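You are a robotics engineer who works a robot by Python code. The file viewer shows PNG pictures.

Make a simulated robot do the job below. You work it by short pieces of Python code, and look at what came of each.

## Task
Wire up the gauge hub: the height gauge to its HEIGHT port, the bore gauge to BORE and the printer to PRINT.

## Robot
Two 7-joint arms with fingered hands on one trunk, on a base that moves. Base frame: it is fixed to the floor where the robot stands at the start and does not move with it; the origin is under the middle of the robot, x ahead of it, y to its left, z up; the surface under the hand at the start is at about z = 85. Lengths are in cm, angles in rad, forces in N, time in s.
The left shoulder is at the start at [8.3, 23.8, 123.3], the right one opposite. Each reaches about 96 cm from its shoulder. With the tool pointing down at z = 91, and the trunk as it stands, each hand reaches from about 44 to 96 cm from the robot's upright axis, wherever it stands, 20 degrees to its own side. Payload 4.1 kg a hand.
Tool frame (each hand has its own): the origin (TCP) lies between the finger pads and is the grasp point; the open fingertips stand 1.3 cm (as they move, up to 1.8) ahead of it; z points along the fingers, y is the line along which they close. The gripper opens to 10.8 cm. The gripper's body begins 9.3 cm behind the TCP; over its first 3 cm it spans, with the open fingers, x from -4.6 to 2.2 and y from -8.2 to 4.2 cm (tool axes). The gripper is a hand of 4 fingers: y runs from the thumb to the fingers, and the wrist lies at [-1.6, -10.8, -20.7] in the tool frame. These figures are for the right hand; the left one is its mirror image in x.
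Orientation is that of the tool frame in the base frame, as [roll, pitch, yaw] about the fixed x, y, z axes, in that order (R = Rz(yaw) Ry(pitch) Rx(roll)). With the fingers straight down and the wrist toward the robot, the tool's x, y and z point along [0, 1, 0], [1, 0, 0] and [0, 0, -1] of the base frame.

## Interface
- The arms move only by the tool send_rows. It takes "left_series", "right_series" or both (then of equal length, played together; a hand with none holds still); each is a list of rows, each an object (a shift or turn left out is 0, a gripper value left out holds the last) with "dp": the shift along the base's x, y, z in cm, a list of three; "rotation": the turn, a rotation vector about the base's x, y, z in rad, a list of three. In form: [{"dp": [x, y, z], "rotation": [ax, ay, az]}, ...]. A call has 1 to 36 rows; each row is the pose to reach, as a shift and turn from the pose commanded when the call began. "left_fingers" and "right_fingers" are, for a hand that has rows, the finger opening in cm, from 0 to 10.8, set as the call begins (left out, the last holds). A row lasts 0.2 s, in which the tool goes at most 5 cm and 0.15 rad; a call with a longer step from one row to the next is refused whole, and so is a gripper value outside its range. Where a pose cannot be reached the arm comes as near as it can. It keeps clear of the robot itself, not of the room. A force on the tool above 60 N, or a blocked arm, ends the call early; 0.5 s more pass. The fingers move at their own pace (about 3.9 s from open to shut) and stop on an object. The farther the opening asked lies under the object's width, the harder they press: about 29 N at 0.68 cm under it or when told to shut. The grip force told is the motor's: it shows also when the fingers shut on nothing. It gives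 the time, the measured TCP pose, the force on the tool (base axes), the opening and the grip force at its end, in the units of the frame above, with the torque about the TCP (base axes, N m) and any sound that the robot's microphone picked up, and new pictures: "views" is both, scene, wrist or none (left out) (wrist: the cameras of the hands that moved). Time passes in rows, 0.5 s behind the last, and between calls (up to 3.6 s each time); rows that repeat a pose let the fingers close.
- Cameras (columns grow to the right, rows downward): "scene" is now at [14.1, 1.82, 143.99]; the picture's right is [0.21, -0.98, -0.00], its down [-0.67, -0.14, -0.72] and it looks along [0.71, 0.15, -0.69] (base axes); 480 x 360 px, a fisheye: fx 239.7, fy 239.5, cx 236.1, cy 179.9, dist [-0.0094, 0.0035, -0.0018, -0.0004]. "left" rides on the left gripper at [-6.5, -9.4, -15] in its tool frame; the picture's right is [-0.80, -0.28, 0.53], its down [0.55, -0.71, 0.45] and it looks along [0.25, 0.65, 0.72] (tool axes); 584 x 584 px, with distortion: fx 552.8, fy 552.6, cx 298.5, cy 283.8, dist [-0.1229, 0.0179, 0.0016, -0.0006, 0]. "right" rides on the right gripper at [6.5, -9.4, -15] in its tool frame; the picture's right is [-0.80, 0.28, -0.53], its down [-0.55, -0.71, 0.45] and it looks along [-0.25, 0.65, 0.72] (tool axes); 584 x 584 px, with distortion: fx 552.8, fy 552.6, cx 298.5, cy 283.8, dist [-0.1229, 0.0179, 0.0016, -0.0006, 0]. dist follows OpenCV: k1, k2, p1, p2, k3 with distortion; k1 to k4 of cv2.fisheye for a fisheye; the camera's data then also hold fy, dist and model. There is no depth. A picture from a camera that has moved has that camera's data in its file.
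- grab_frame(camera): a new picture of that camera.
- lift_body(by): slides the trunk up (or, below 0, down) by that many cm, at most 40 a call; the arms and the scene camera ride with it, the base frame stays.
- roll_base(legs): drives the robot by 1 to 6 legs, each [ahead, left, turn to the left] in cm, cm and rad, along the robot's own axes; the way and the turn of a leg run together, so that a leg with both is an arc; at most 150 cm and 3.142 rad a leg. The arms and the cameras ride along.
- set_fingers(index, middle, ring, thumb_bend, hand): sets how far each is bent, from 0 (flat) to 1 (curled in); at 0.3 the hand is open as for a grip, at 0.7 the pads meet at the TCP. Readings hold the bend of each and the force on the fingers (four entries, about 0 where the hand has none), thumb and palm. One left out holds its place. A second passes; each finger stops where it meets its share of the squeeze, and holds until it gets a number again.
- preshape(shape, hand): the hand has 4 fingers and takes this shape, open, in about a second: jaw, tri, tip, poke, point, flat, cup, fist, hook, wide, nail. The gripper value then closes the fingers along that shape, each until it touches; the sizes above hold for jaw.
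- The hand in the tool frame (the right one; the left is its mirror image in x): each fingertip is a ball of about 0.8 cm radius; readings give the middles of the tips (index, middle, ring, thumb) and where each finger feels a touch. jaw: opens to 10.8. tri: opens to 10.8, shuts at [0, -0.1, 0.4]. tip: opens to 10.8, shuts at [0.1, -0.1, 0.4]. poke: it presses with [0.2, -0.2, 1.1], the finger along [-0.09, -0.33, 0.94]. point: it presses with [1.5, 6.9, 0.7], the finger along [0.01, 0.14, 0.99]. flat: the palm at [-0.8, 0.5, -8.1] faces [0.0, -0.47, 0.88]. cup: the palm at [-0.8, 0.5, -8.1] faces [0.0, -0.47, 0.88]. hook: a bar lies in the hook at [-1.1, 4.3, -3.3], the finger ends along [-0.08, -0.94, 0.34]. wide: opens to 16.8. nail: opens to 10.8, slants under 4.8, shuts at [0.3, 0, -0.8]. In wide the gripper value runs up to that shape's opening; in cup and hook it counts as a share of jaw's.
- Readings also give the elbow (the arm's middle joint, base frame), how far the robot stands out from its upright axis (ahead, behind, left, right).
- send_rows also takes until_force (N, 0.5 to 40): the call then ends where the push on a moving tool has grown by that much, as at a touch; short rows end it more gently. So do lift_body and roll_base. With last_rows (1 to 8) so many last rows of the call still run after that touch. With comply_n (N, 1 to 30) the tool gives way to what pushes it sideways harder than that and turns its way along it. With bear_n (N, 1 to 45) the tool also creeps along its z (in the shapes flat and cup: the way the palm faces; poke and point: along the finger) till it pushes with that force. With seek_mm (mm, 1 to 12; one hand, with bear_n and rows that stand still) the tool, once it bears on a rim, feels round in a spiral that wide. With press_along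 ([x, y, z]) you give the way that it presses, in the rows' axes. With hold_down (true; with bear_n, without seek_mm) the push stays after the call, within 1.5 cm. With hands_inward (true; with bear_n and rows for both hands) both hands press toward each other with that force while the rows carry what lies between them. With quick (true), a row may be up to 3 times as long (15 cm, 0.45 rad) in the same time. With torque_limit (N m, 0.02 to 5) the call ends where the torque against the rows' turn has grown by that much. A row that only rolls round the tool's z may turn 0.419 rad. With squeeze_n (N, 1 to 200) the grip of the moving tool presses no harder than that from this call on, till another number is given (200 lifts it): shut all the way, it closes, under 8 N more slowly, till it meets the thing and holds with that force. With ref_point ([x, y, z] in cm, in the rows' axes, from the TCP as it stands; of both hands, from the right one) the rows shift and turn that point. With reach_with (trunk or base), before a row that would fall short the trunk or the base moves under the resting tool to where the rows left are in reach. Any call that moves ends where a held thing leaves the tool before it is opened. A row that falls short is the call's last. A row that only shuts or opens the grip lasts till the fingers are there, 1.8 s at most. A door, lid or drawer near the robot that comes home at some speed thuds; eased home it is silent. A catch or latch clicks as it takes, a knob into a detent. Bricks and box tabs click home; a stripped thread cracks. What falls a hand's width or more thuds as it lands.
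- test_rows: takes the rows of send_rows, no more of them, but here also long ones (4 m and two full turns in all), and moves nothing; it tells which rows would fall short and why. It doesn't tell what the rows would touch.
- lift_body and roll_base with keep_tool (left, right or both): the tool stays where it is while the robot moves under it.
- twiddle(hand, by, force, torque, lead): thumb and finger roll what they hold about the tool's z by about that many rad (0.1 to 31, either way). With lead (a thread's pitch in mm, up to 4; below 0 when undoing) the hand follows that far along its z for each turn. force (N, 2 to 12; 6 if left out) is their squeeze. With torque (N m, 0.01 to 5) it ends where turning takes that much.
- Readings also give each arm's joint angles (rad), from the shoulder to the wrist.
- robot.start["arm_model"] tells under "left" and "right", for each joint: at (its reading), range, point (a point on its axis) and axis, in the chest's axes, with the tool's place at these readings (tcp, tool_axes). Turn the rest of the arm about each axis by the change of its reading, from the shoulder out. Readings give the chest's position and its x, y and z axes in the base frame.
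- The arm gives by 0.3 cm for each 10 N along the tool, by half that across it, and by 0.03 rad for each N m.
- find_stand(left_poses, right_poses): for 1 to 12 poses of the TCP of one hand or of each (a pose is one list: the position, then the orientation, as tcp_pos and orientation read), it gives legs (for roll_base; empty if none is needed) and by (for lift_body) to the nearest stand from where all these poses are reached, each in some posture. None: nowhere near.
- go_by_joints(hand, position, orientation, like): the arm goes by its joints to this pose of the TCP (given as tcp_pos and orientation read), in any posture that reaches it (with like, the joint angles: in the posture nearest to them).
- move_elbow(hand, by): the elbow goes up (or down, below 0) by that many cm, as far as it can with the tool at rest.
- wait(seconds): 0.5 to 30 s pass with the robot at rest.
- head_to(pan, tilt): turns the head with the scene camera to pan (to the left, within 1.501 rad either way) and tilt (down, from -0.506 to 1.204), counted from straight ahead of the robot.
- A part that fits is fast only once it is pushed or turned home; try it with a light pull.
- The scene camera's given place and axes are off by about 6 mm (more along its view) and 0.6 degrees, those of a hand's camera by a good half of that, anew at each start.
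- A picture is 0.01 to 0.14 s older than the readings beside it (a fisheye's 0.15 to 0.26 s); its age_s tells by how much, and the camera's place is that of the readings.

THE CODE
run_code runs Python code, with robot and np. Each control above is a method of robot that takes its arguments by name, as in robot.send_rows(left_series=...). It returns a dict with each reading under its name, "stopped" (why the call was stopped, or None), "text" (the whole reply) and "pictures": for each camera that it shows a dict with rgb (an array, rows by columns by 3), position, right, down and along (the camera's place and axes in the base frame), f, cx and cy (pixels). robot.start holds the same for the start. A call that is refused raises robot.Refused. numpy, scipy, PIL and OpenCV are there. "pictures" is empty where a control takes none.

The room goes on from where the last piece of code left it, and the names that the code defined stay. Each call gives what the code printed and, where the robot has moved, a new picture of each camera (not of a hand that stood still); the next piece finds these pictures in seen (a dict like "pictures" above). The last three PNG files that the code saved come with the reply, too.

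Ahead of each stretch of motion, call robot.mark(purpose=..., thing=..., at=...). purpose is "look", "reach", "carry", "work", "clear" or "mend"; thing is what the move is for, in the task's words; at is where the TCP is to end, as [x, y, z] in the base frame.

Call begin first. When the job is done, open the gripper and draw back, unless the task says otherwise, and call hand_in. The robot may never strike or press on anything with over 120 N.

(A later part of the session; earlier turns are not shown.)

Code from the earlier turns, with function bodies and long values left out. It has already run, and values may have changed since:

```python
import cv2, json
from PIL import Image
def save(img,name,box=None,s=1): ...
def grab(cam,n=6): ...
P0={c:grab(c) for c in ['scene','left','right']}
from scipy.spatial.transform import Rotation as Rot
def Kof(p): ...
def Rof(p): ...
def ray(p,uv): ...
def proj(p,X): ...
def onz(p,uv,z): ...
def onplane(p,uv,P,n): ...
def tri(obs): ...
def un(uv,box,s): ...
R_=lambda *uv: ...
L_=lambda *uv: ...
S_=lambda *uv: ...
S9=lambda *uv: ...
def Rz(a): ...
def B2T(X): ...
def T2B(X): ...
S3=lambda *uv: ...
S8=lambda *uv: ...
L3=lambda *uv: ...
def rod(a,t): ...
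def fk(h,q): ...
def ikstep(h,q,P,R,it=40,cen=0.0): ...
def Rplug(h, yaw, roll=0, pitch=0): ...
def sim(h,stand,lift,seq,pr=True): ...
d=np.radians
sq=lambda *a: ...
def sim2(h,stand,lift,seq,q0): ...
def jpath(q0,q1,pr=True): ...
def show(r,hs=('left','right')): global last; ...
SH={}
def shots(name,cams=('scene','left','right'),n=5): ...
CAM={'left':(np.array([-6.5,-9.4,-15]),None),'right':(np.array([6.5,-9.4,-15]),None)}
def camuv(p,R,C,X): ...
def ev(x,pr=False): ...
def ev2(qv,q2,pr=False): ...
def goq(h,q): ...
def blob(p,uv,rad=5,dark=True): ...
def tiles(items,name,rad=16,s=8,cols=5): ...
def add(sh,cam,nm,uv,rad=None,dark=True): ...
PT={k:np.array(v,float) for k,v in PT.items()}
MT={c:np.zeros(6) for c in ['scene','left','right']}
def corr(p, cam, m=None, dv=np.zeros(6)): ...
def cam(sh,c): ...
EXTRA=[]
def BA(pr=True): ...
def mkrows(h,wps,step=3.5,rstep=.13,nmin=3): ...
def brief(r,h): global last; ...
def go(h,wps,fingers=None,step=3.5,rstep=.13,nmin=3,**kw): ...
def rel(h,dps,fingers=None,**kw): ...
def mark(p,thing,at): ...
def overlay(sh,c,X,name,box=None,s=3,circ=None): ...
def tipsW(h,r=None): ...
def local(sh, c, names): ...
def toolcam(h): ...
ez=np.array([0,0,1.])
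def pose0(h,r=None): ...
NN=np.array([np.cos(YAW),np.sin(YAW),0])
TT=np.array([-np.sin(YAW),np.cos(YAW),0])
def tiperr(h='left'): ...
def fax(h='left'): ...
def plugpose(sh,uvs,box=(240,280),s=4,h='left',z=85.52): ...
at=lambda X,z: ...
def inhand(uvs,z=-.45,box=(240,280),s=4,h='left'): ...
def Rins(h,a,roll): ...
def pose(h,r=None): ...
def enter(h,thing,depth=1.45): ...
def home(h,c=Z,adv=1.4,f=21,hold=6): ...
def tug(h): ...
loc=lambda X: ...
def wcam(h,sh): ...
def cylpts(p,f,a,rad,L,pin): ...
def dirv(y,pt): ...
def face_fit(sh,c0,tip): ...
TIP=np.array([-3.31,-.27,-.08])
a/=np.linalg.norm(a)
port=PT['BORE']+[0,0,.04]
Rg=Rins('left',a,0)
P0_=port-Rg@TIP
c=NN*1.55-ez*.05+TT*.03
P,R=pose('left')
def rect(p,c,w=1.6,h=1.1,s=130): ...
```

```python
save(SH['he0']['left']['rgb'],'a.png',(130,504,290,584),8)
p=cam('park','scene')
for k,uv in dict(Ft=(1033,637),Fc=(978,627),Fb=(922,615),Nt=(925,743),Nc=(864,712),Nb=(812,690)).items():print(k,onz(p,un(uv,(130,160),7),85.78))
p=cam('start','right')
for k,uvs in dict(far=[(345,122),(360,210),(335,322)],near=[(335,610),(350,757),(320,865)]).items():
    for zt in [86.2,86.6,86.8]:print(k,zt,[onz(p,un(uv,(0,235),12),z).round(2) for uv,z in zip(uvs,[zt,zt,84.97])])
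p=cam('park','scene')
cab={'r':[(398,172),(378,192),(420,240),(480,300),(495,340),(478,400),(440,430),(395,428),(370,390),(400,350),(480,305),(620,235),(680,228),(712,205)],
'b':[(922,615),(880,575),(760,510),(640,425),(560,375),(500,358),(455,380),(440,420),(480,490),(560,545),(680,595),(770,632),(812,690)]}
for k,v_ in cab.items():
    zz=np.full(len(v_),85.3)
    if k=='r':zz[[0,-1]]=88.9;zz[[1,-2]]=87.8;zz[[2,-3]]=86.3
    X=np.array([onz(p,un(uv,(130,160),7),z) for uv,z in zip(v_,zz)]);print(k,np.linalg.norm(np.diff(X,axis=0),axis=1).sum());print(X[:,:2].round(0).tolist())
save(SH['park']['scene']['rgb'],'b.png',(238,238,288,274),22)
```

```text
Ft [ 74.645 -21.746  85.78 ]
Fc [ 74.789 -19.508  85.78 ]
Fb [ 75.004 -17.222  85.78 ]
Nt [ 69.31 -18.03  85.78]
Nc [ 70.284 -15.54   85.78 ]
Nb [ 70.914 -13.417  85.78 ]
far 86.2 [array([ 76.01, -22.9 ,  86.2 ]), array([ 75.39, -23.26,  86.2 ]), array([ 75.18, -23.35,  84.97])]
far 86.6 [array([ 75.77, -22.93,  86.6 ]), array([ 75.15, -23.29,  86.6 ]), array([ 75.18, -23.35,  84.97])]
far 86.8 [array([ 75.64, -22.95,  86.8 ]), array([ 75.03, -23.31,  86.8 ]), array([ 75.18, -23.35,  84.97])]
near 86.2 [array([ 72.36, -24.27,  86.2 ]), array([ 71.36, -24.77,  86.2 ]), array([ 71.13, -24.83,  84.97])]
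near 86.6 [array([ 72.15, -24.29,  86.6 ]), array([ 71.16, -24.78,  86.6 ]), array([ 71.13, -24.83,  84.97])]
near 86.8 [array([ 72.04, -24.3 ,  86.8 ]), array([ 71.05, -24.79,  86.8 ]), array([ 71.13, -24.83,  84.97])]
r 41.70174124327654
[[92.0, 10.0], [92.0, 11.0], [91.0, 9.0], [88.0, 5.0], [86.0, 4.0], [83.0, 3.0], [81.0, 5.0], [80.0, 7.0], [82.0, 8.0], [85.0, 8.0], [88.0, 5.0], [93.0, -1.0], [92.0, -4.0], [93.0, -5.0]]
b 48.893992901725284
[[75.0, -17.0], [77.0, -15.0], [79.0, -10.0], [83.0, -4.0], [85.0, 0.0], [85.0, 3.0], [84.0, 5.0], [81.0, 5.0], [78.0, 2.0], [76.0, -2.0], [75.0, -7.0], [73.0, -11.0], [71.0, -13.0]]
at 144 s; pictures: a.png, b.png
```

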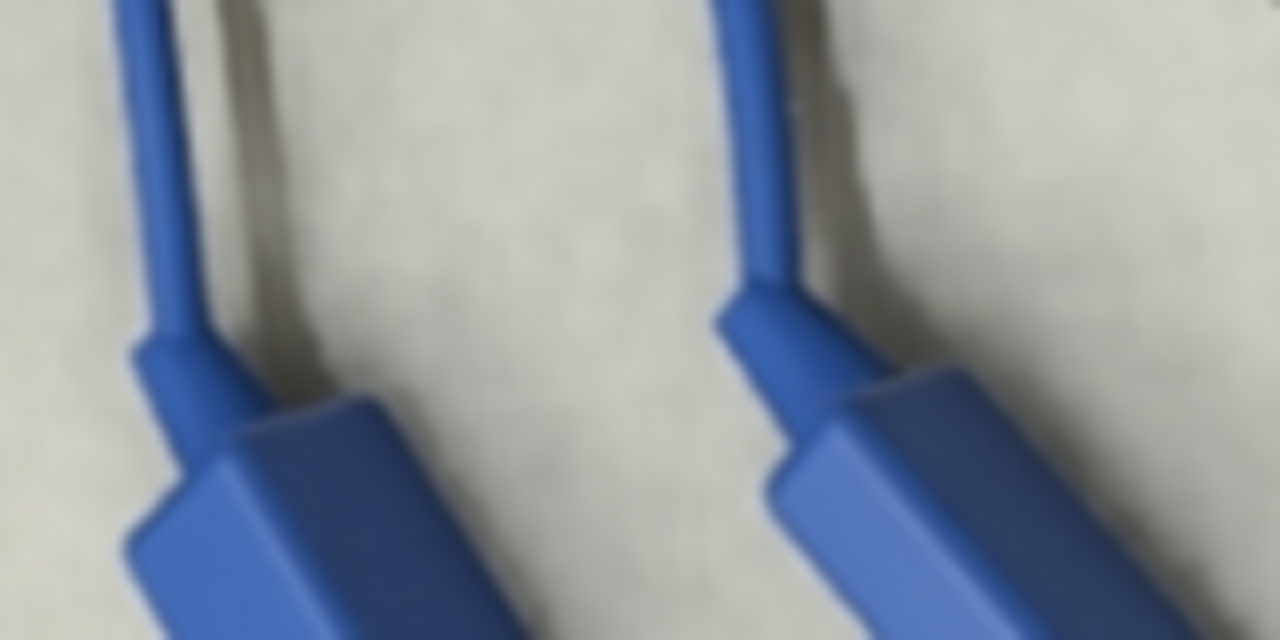

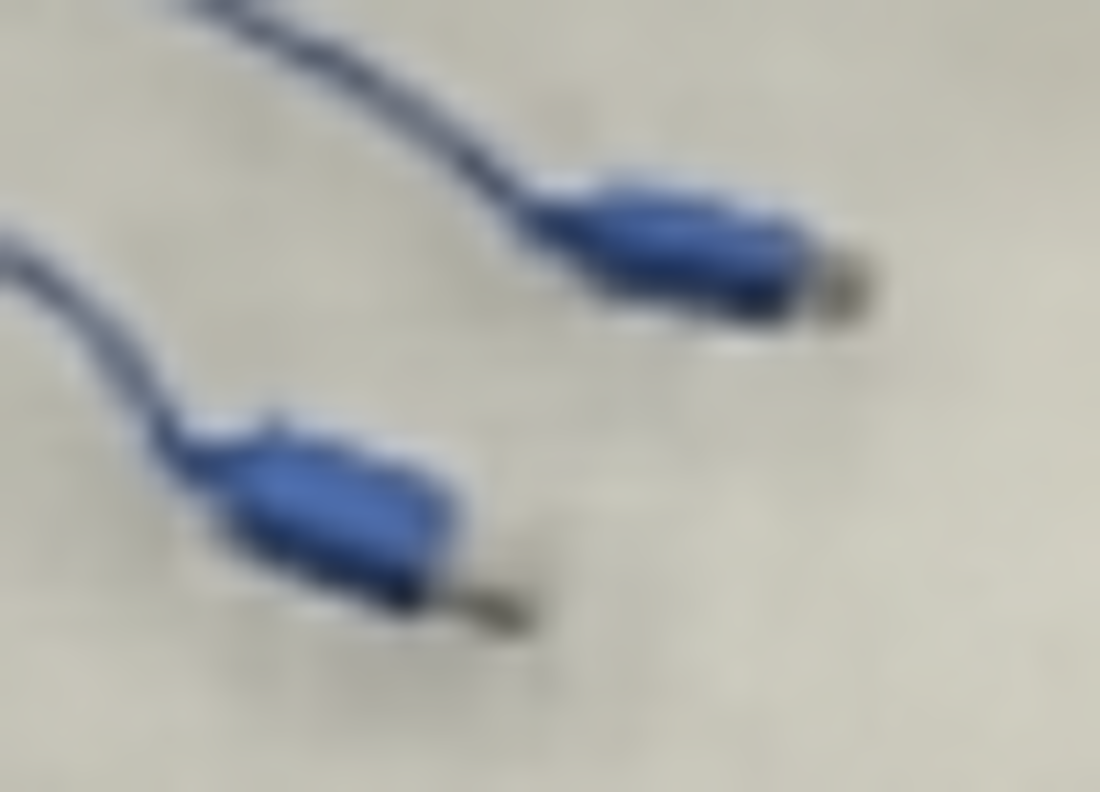

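```python
Rs=[(Rot.from_euler('xyz',SH[k]['r']['right_orientation']).as_matrix(),SH[k]) for k in SH if 'right' in SH[k]]
CAM['right']=(np.array([6.54,-9.38,-15.1]),Rot.from_matrix([R.T@Rof(x['right']) for R,x in Rs]).mean().as_matrix())
mark('reach','printer cable hub plug',[74.8,-19.2,85.2])
brief(robot.preshape(shape='nail',hand='right'),'right')
go('right',[([82,-28,100],Rplug('right',d(68)))],fingers=2.8)
shots('Fa',('right',))
yw=d(-94.5)
go('right',[([78,-27,95],Rplug('right',d(-15))),([74.8,-19.2,89.5],Rplug('right',yw,-.05))])
shots('Fb',('right','scene'))
overlay('Fa','right',[PT[k] for k in ['PRINT','PR','HEIGHT']],'a.png',(0,60,400,360),3)
save(SH['Fb']['right']['rgb'],'b.png',(80,200,380,500),4)
```

```text
t 145.2 stopped None | P [ 89.4  -42.24 114.57] rpy [0.003 0.    1.532] F [-0.3 -0.4 -0.4] M [-0.02 -0.03 -0.03]
  w 10.4 gf 0.1 ff [0.1, 0.1, 0.0, 0.0, 0.1, 0.0] tips [[-0.08, 5.66, 0.37], [-0.97, -0.28, -4.93], [-2.71, -0.75, -5.39], [-0.69, -6.12, 0.28]] 
  q [1.178, 1.087, -0.628, 1.817, -2.021, 1.609, -2.313] elbow [ 62. -70. 124.] chest z 122.87
t 148.2 stopped None | P [ 81.85 -28.09  99.99] rpy [-0.005 -0.002  1.19 ] F [-0.3  0.2 -0.2] M [-0.01  0.01 -0.01]
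  w 2.88 gf 0.0 ff [0.0, 0.0, 0.1, 0.0, 0.0, 0.1] tips [[0.09, 2.15, -0.82], [-0.99, -0.44, -5.25], [-2.66, -0.65, -5.99], [0.06, -2.21, -0.84]] 
  q [1.361, 0.778, -1.173, 2.032, -2.231, 1.778, -1.372] elbow [ 69. -59. 123.] chest z 122.86
   right joints allow a turn about the tool's z of : [4.712, -1.222]
t 153.4 stopped None | P [ 74.8  -18.99  89.61] rpy [-0.048  0.001 -1.655] F [0.3 0.  0.2] M [ 0.02 -0.02  0.  ]
  w 2.88 gf 0.1 ff [0.0, 0.0, 0.0, 0.0, 0.0, 0.0] tips [[0.09, 2.15, -0.82], [-0.99, -0.44, -5.25], [-2.66, -0.65, -5.99], [0.06, -2.21, -0.84]] 
  q [1.435, 0.463, -1.681, 1.304, -0.909, 1.475, 0.988] elbow [ 73. -47. 120.] chest z 122.98
   right joints allow a turn about the tool's z of : [2.094, -6.109]
at 153 s; pictures: scene, right, a.png, b.png
```

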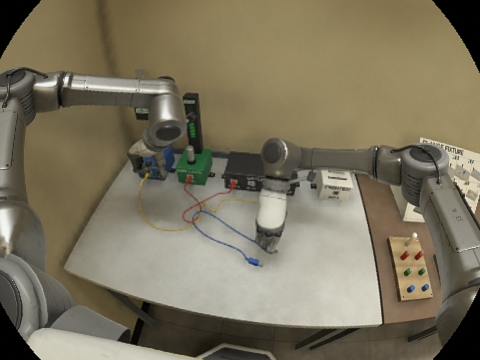

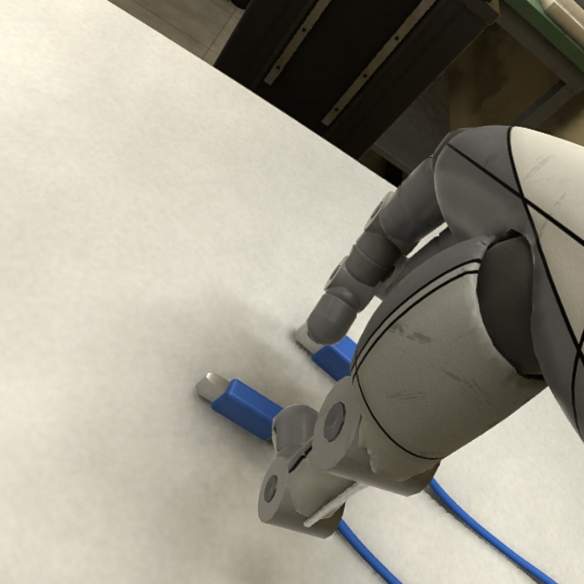

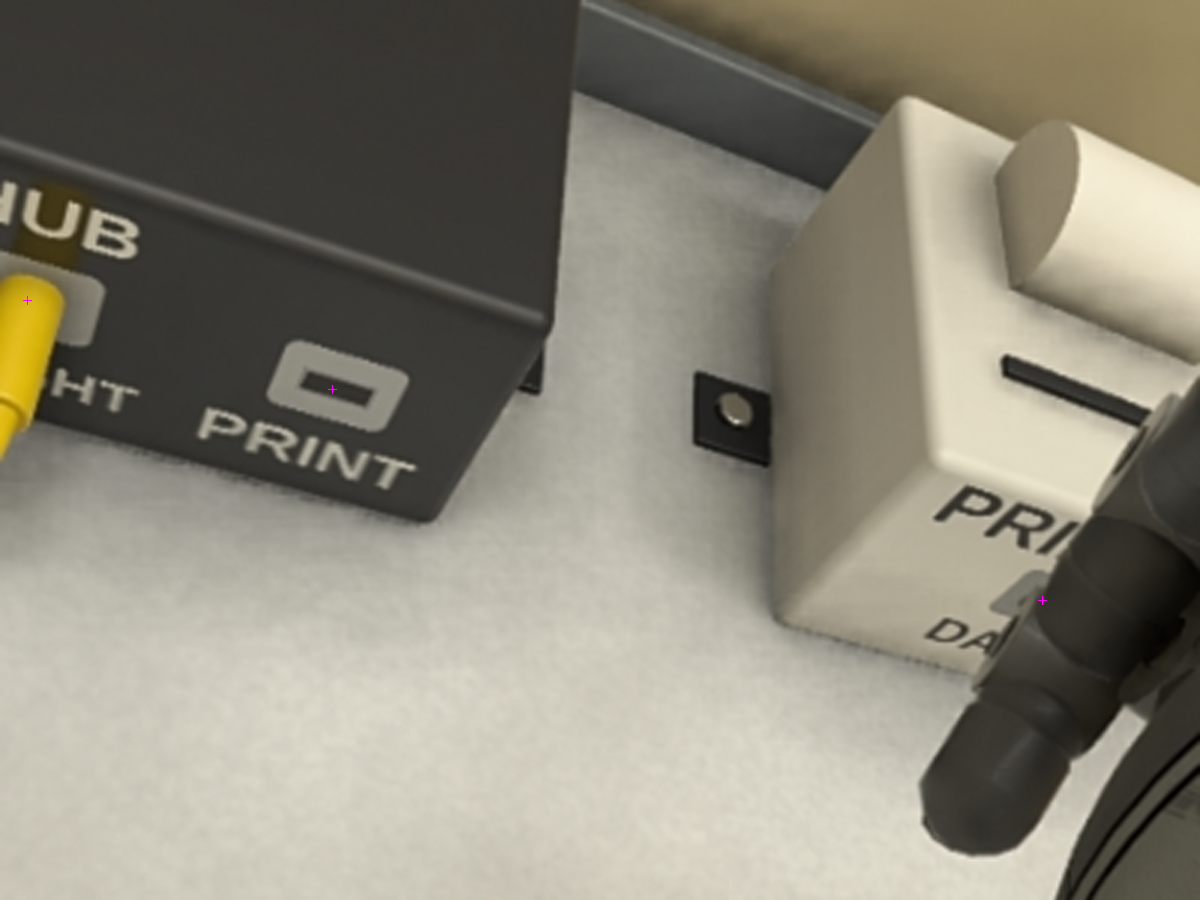

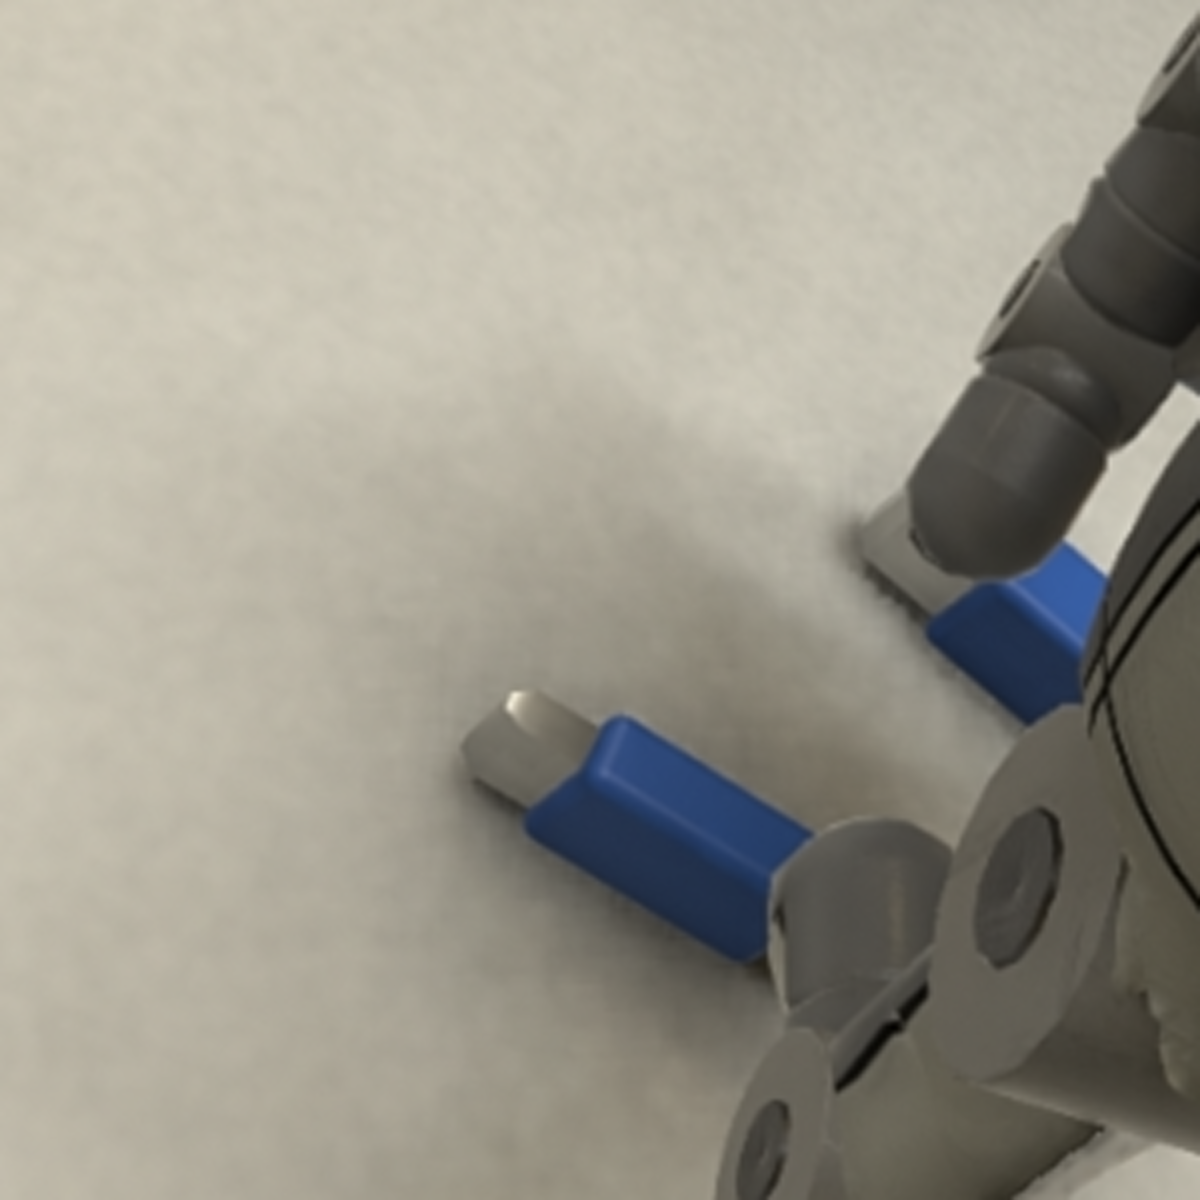

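```python
add('Fa','right','PRINT',un((337.5,386),(0,60),3))
fl=[(293,256),(255,207),(289,458),(355,538),(97,128),(88,203),(100,240),(254,279)];fr=[(321,256),(357,207),(335,443),(268,525),(511,128),(525,199),(514,232),(356,279)]
tiles([(P0['left'],a,str(a)) for a in fl[:4]]+[(P0['right'],a,str(a)) for a in fr[:4]]+[(P0['left'],a,str(a)) for a in fl[4:]]+[(P0['right'],a,str(a)) for a in fr[4:]],'a.png',rad=26,s=6,cols=4)
BA(False)
```

```text
chi2 83.15612327977044 dof 161
scene [-0.224  0.238 -0.685] [-5.019 -1.867 -6.213] sd [0.27 0.27 0.17]
left [-0.179  0.204  0.218] [-4.49  -1.595  3.726] sd [0.06 0.06 0.08]
right [-0.073  0.134 -0.372] [ 0.87  -4.431  7.272] sd [0.16 0.14 0.17]
AUX [ 96.76 -10.94  88.92] [0.06 0.05 0.08]
Ac [ 70.79 -23.41  86.16] [0.26 0.13 0.37]
BG [96.36 10.15 88.94] [0.07 0.05 0.09]
BORE [96.65 -5.15 88.92] [0.06 0.04 0.08]
Bc [ 74.6  -21.99  86.14] [0.29 0.12 0.38]
HEIGHT [ 96.87 -16.74  88.92] [0.07 0.07 0.08]
HG [96.23 26.25 88.88] [0.1  0.11 0.11]
PR [ 97.39 -39.79  88.9 ] [0.1  0.11 0.11]
PRINT [ 97.   -22.52  88.93] [0.08 0.07 0.08]
r1c [75.88 -5.63 85.53] [0.11 0.09 0.07]
r2c [76.56 -9.46 85.53] [0.11 0.09 0.07]
y1c [78.7  12.11 85.53] [0.03 0.03 0.05]
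y1t [79.72 14.68 85.55] [0.03 0.03 0.06]
y2c [75.05 13.53 85.53] [0.03 0.03 0.05]
y2t [76.08 16.09 85.55] [0.04 0.03 0.06]
at 153 s; pictures: a.png
```

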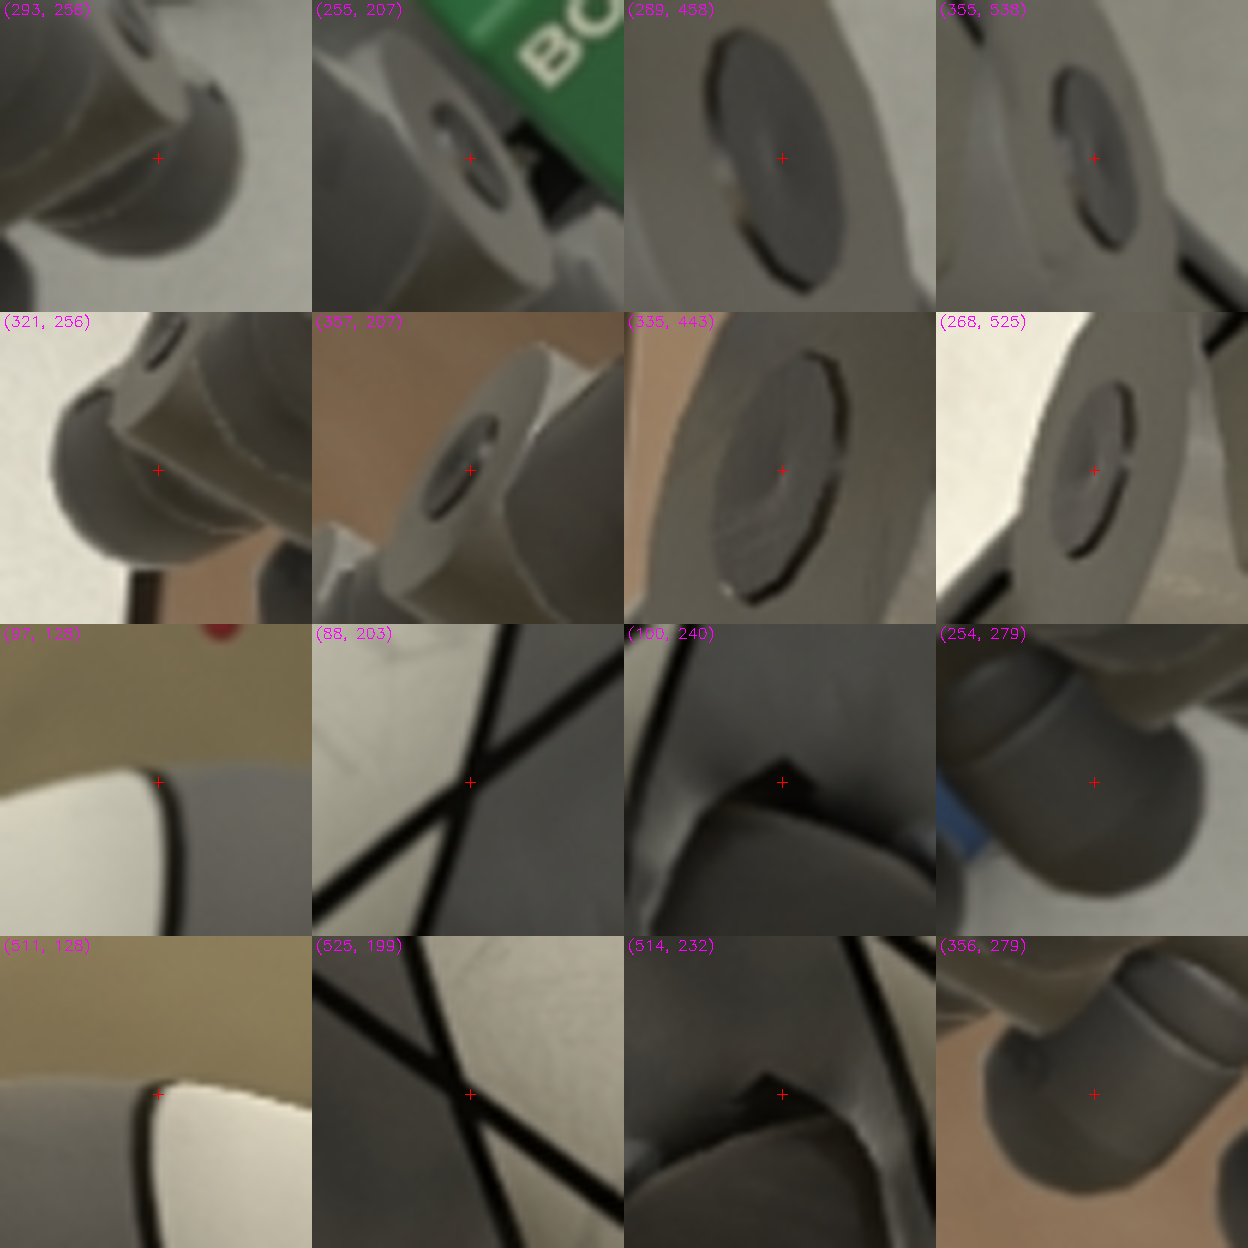

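```python
HF=[((290,255.5),(320,255.6),-.89,2),((255,206.8),(355.5,206.7),-2.0,1.5),((287.8,458.5),(335,444.3),-.8,2),((355.2,538.2),(267.8,525),-.5,2.5),((88.2,202.5),(523.3,198.2),-2.3,1),((100.7,236),(511.5,228.7),-2.0,1.2)]
Mx=np.diag([-1.,1,1]);CAM['right']=(Mx@CAM['left'][0],Mx@CAM['left'][1]@Mx)
def toolcam(h,m=None):
    p=dict(SH['start'][h]);R=CAM[h][1];m=MT[h] if m is None else m;Rn=R@cv2.Rodrigues(m[3:])[0]
    p.update(position=CAM[h][0]+R@m[:3],right=Rn[:,0],down=Rn[:,1],along=Rn[:,2]);return p
def mirror(m,pt):
    a,b=toolcam('left',m['left']),toolcam('right',m['right'])
    return np.array([(proj(b,Mx@onplane(a,ul,[x,0,0],[1,0,0]))[0]-ur)/sg for ul,ur,x,sg in HF])
print(mirror(MT,PT));EXTRA.append(mirror);BA(False);print(mirror(MT,PT))
def boxlines(p,F,R,dims,name,box,s,im=None):
    # F: centre of the body's front face; R columns: axis, across, up; dims: L,w,h, shell l,w,h
    if im is None: im=cv2.resize(np.clip(p['rgb'][box[1]:box[3],box[0]:box[2]],0,255).astype(np.uint8),None,fx=s,fy=s,interpolation=cv2.INTER_CUBIC)
    for x0,x1,w,h,col in [(-dims[0],0,dims[1],dims[2],(255,255,0)),(0,dims[3],dims[4],dims[5],(255,0,0))]:
        V=np.array([[x,y*w/2,z*h/2] for x in (x0,x1) for y in (-1,1) for z in (-1,1)]);U=(proj(p,V@R.T+F)-box[:2]+.5)*s-.5
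        for i in range(8):
            for b in (1,2,4):
                if not i&b:cv2.line(im,tuple(int(round(k)) for k in U[i]),tuple(int(round(k)) for k in U[i|b]),col,1,cv2.LINE_AA)
    Image.fromarray(im).save(name);return im
p=wcam('right','Fb');q=lambda uv,z:onz(p,un(uv,(80,200),4),z)
a1,a2=q((521,826),84.97),q((745,966),84.97);b1,b2=q((619,711),86.57),q((815,833),86.57);c1=q((591,771),86.57);print(a1,a2,b1,b2,c1)
u=(a1-a2)+(b1-b2);yw=np.arctan2(u[1],u[0]);u=dirv(yw,0);v=np.cross(ez,u);print(yw,(a1-b1)@v,(c1-b1)@v,(a1-a2)@u)
FF=at((a1+b1)/2,85.77);print(FF,(q((518,692),86.3)-FF)@u)
boxlines(p,FF,Rz(yw),[2.6,.8,1.6,.95,.48,1.2],'a.png',(180,350,300,460),8)
print('N',q((925,632),84.97),q((1025,724),84.97))
```

```text
[[ -2.084   2.531]
 [ -3.236   4.713]
 [ -5.222   6.045]
 [ -3.299   3.745]
 [-10.691  14.529]
 [ -8.555  12.646]]
chi2 91.55282631073763 dof 173
scene [-0.229  0.258 -0.632] [-4.988 -1.966 -5.183] sd [0.26 0.27 0.15]
left [-0.221  0.191  0.242] [-4.463 -0.349  4.356] sd [0.06 0.06 0.07]
right [-0.283  0.389 -0.407] [ 3.685 -1.86  10.518] sd [0.07 0.06 0.09]
AUX [ 96.71 -10.94  88.93] [0.05 0.04 0.08]
Ac [ 70.77 -23.37  86.15] [0.25 0.13 0.37]
BG [96.35 10.14 88.93] [0.07 0.04 0.09]
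BORE [96.61 -5.15 88.93] [0.05 0.04 0.08]
Bc [ 74.57 -21.96  86.13] [0.28 0.12 0.38]
HEIGHT [ 96.8  -16.72  88.93] [0.07 0.05 0.08]
HG [96.22 26.24 88.9 ] [0.1  0.11 0.11]
PR [ 97.29 -39.75  88.89] [0.09 0.07 0.11]
PRINT [ 96.91 -22.49  88.94] [0.07 0.06 0.08]
r1c [75.85 -5.61 85.55] [0.11 0.09 0.07]
r2c [76.53 -9.44 85.55] [0.11 0.09 0.07]
y1c [78.68 12.11 85.55] [0.03 0.03 0.05]
y1t [79.7  14.67 85.57] [0.03 0.03 0.06]
y2c [75.05 13.53 85.55] [0.03 0.03 0.05]
y2t [76.07 16.09 85.57] [0.03 0.03 0.05]
[[-0.208  0.087]
 [ 0.063  0.426]
 [-0.576  0.723]
 [ 0.197  0.129]
 [-0.154 -0.419]
 [ 0.162  0.359]]
[ 74.676 -20.47   84.97 ] [ 75.019 -17.727  84.97 ] [ 73.968 -20.395  86.57 ] [ 74.212 -18.062  86.57 ] [ 74.694 -20.487  86.57 ]
-1.686045877508251 0.7120058203517718 0.7319475617636608 2.7640400124024884
[ 74.322 -20.432  85.77 ] 0.9187195367952169
N [ 70.125 -16.48   84.97 ] [ 70.626 -14.917  84.97 ]
at 153 s; pictures: a.png
```

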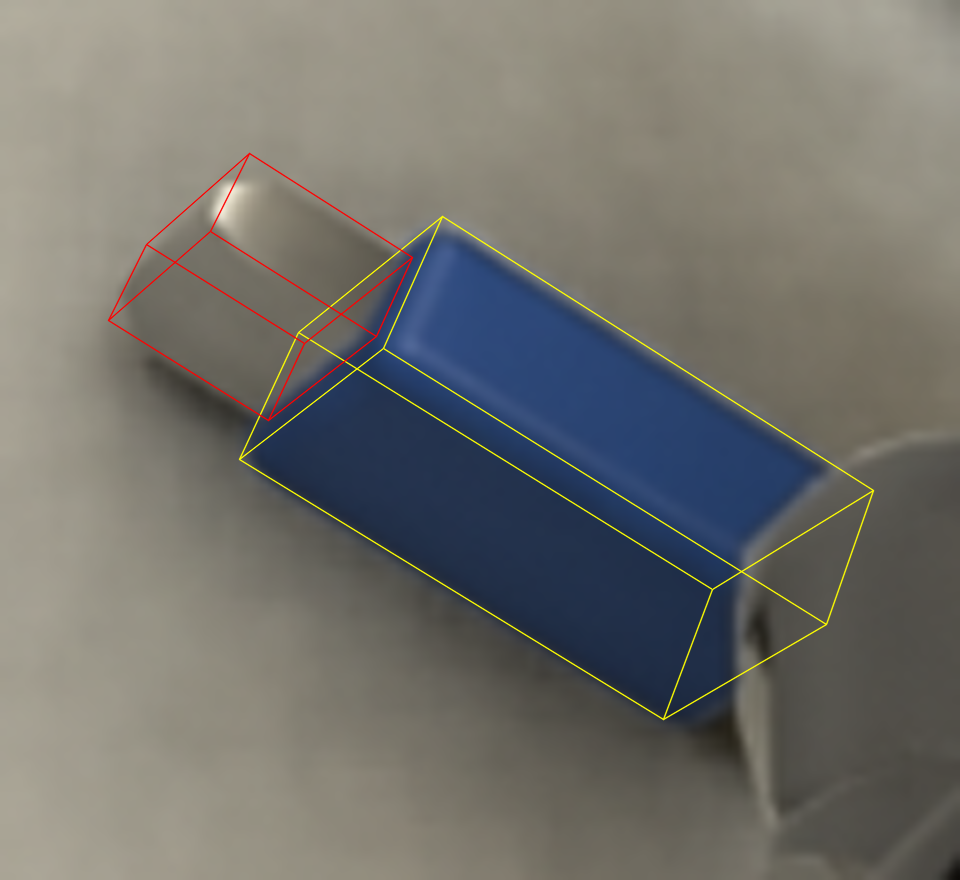

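```python
G=FF-1.7*u;Rg=Rplug('right',yw,-.05)
mark('work','printer cable hub plug, tipped flat',at(G+2*v,86.2))
go('right',[(at(G+.55*v,87),Rg),(at(G+.7*v,85.5),Rg),(at(G+1.0*v,85.55),Rg),(at(G+1.5*v,85.9),Rg),(at(G+2.0*v,86.2),Rg)],step=.45)
shots('Fc',('right','scene'));save(SH['Fc']['right']['rgb'],'b.png',(140,240,400,500),4)
```

```text
t 156.9 stopped None | P [ 76.42 -19.21  86.1 ] rpy [-0.055 -0.001 -1.682] F [-0.9 -0.4 -0.2] M [0.02 0.01 0.  ]
  w 2.88 gf 0.2 ff [0.2, 0.0, 0.0, 0.0, 0.0, 0.0] tips [[0.09, 2.15, -0.82], [-0.99, -0.44, -5.25], [-2.66, -0.65, -5.99], [0.06, -2.21, -0.84]] 
  q [1.389, 0.417, -1.702, 1.182, -0.918, 1.478, 0.929] elbow [ 73. -46. 118.] chest z 122.98
   right joints allow a turn about the tool's z of : [2.094, -6.109]
at 157 s; pictures: scene, right, b.png
```

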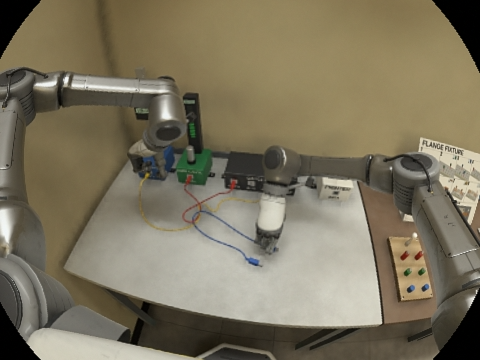

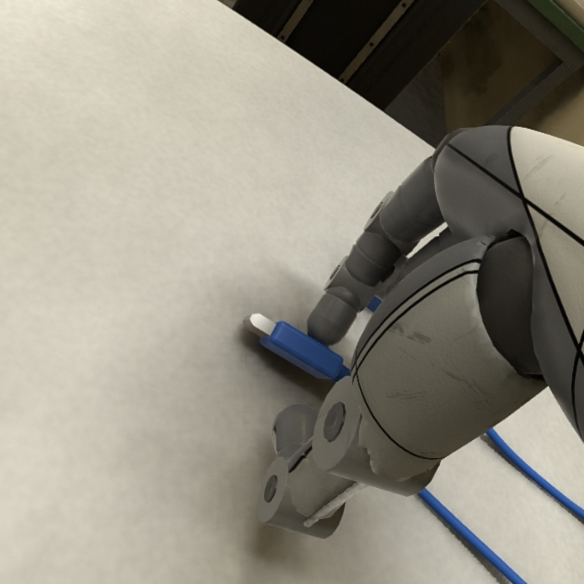

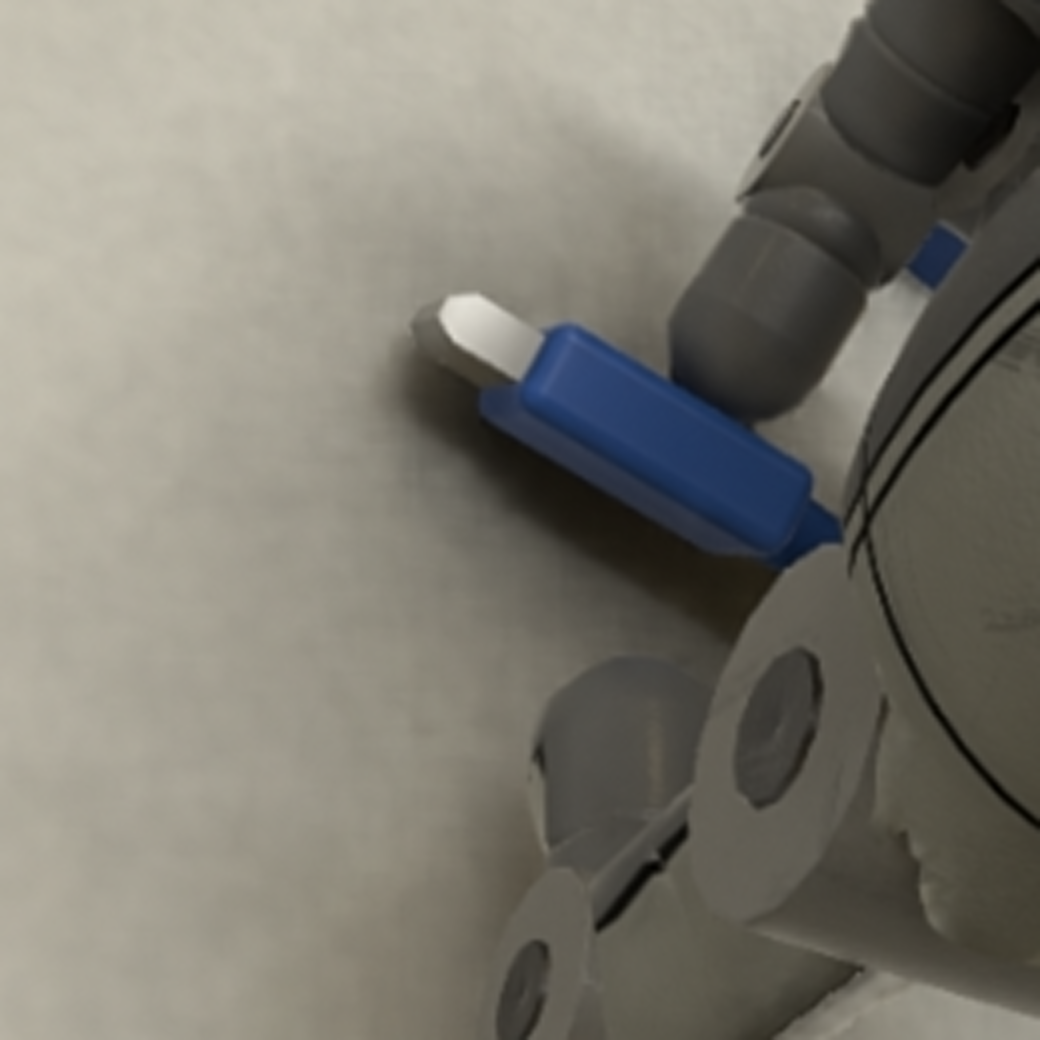

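```python
rel('right',[v*.3+ez*.05,v*.6+ez*.05,v*.9])
shots('Fd',('right','scene'));save(SH['Fd']['right']['rgb'],'b.png',(140,240,400,500),4)
```

```text
t 157.8 stopped None | P [ 77.36 -19.15  86.14] rpy [-0.055 -0.001 -1.682] F [-0.4 -0.4  0.1] M [0.   0.02 0.02]
  w 2.88 gf 0.1 ff [0.2, 0.1, 0.1, 0.0, 0.0, 0.2] tips [[0.08, 2.17, -0.74], [-0.99, -0.44, -5.25], [-2.66, -0.65, -5.99], [0.06, -2.21, -0.84]] 
  q [1.391, 0.405, -1.702, 1.138, -0.913, 1.499, 0.904] elbow [ 73. -46. 118.] chest z 122.98
   right joints allow a turn about the tool's z of : [2.094, -6.109]
at 158 s; pictures: scene, right, b.png
```

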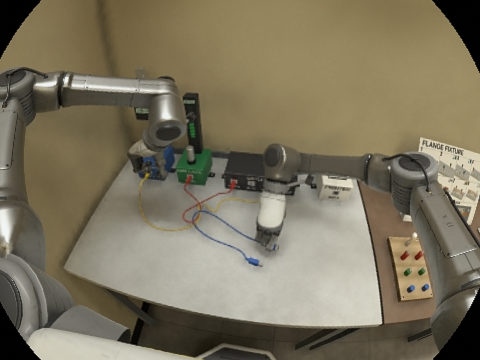

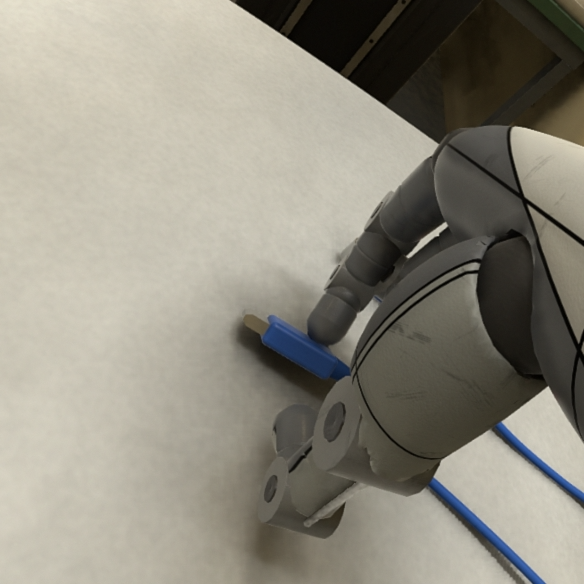

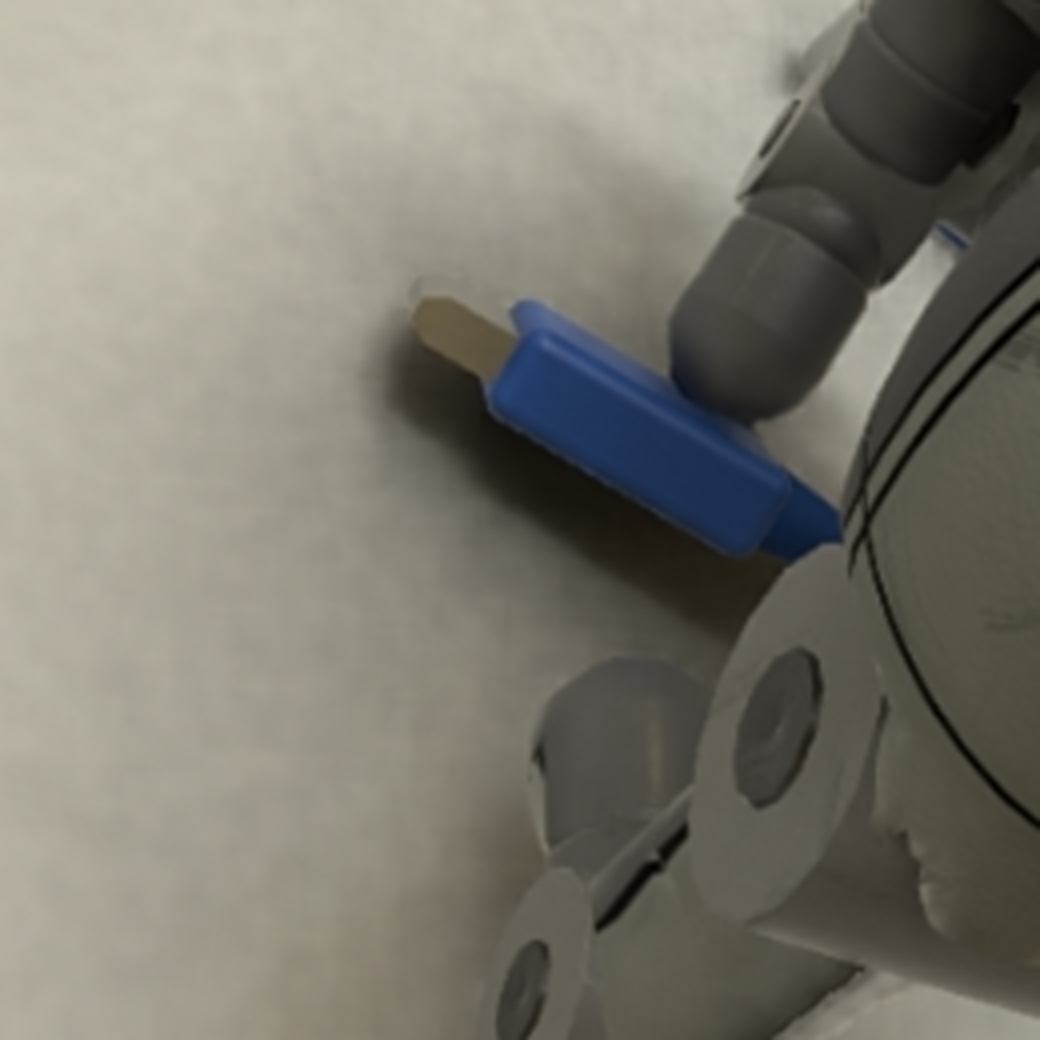

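```python
rel('right',[v*.15+ez*.3,v*.42+ez*.55,v*.7+ez*.53,v*.95+ez*.44,v*1.2+ez*.3,v*1.42+ez*.12,v*1.58-ez*.05,v*1.62-ez*.15])
shots('Fe',('right','scene'));save(SH['Fe']['right']['rgb'],'b.png',(140,240,400,500),4)
```

```text
t 159.6 stopped None | P [ 79.   -19.21  86.06] rpy [-0.055 -0.003 -1.682] F [-0.4 -0.1  0.2] M [-0.01 -0.02 -0.04]
  w 2.88 gf 0.1 ff [0.9, 0.0, 0.0, 0.0, 0.1, 0.1] tips [[0.12, 2.03, -0.79], [-0.99, -0.44, -5.25], [-2.66, -0.65, -5.99], [0.06, -2.21, -0.84]] 
  q [1.393, 0.384, -1.703, 1.061, -0.906, 1.534, 0.86] elbow [ 73. -45. 118.] chest z 122.99
   right_touch : [[0.52, 1.87, 0.08], None, None, None]
   right joints allow a turn about the tool's z of : [2.094, -6.109]
at 160 s; pictures: scene, right, b.png
```

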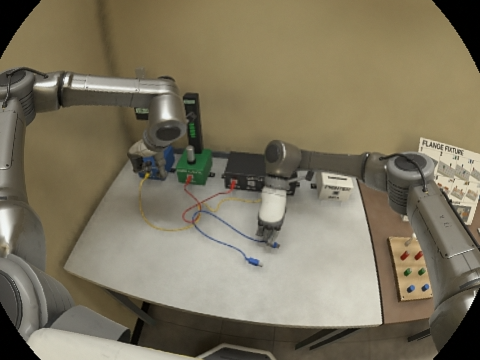

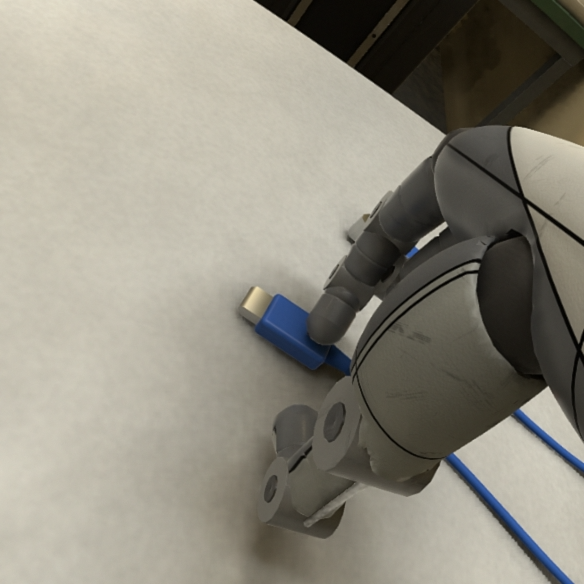

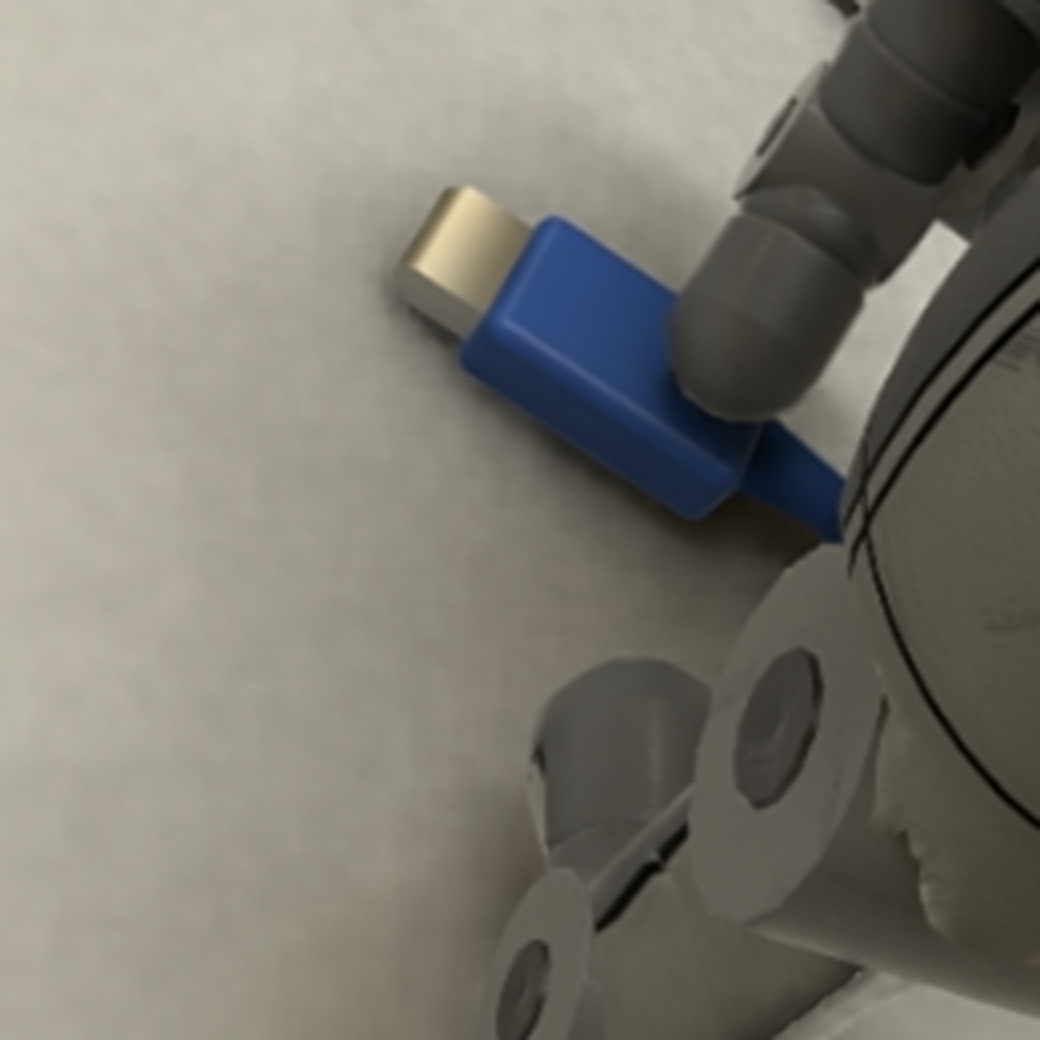

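```python
rel('right',[ez*.15-v*.05,ez*.3-v*.15])
shots('Ff',('right','scene'));save(SH['Ff']['right']['rgb'],'b.png',(140,240,400,500),4)
save(SH['Ff']['scene']['rgb'],'c.png',(170,190,300,290),8)
```

```text
t 160.9 stopped None | P [ 78.81 -19.34  86.22] rpy [-0.055 -0.003 -1.68 ] F [ 0.1 -0.   0. ] M [ 0.   -0.04  0.01]
  w 2.83 gf 0.0 ff [0.2, 0.0, 0.0, 0.0, 0.0, 0.1] tips [[0.12, 2.27, -0.76], [-0.99, -0.44, -5.25], [-2.66, -0.65, -5.99], [0.06, -2.21, -0.84]] 
  q [1.395, 0.389, -1.702, 1.075, -0.908, 1.529, 0.867] elbow [ 73. -45. 118.] chest z 122.98
   right joints allow a turn about the tool's z of : [2.094, -6.109]
at 161 s; pictures: scene, b.png, c.png
```

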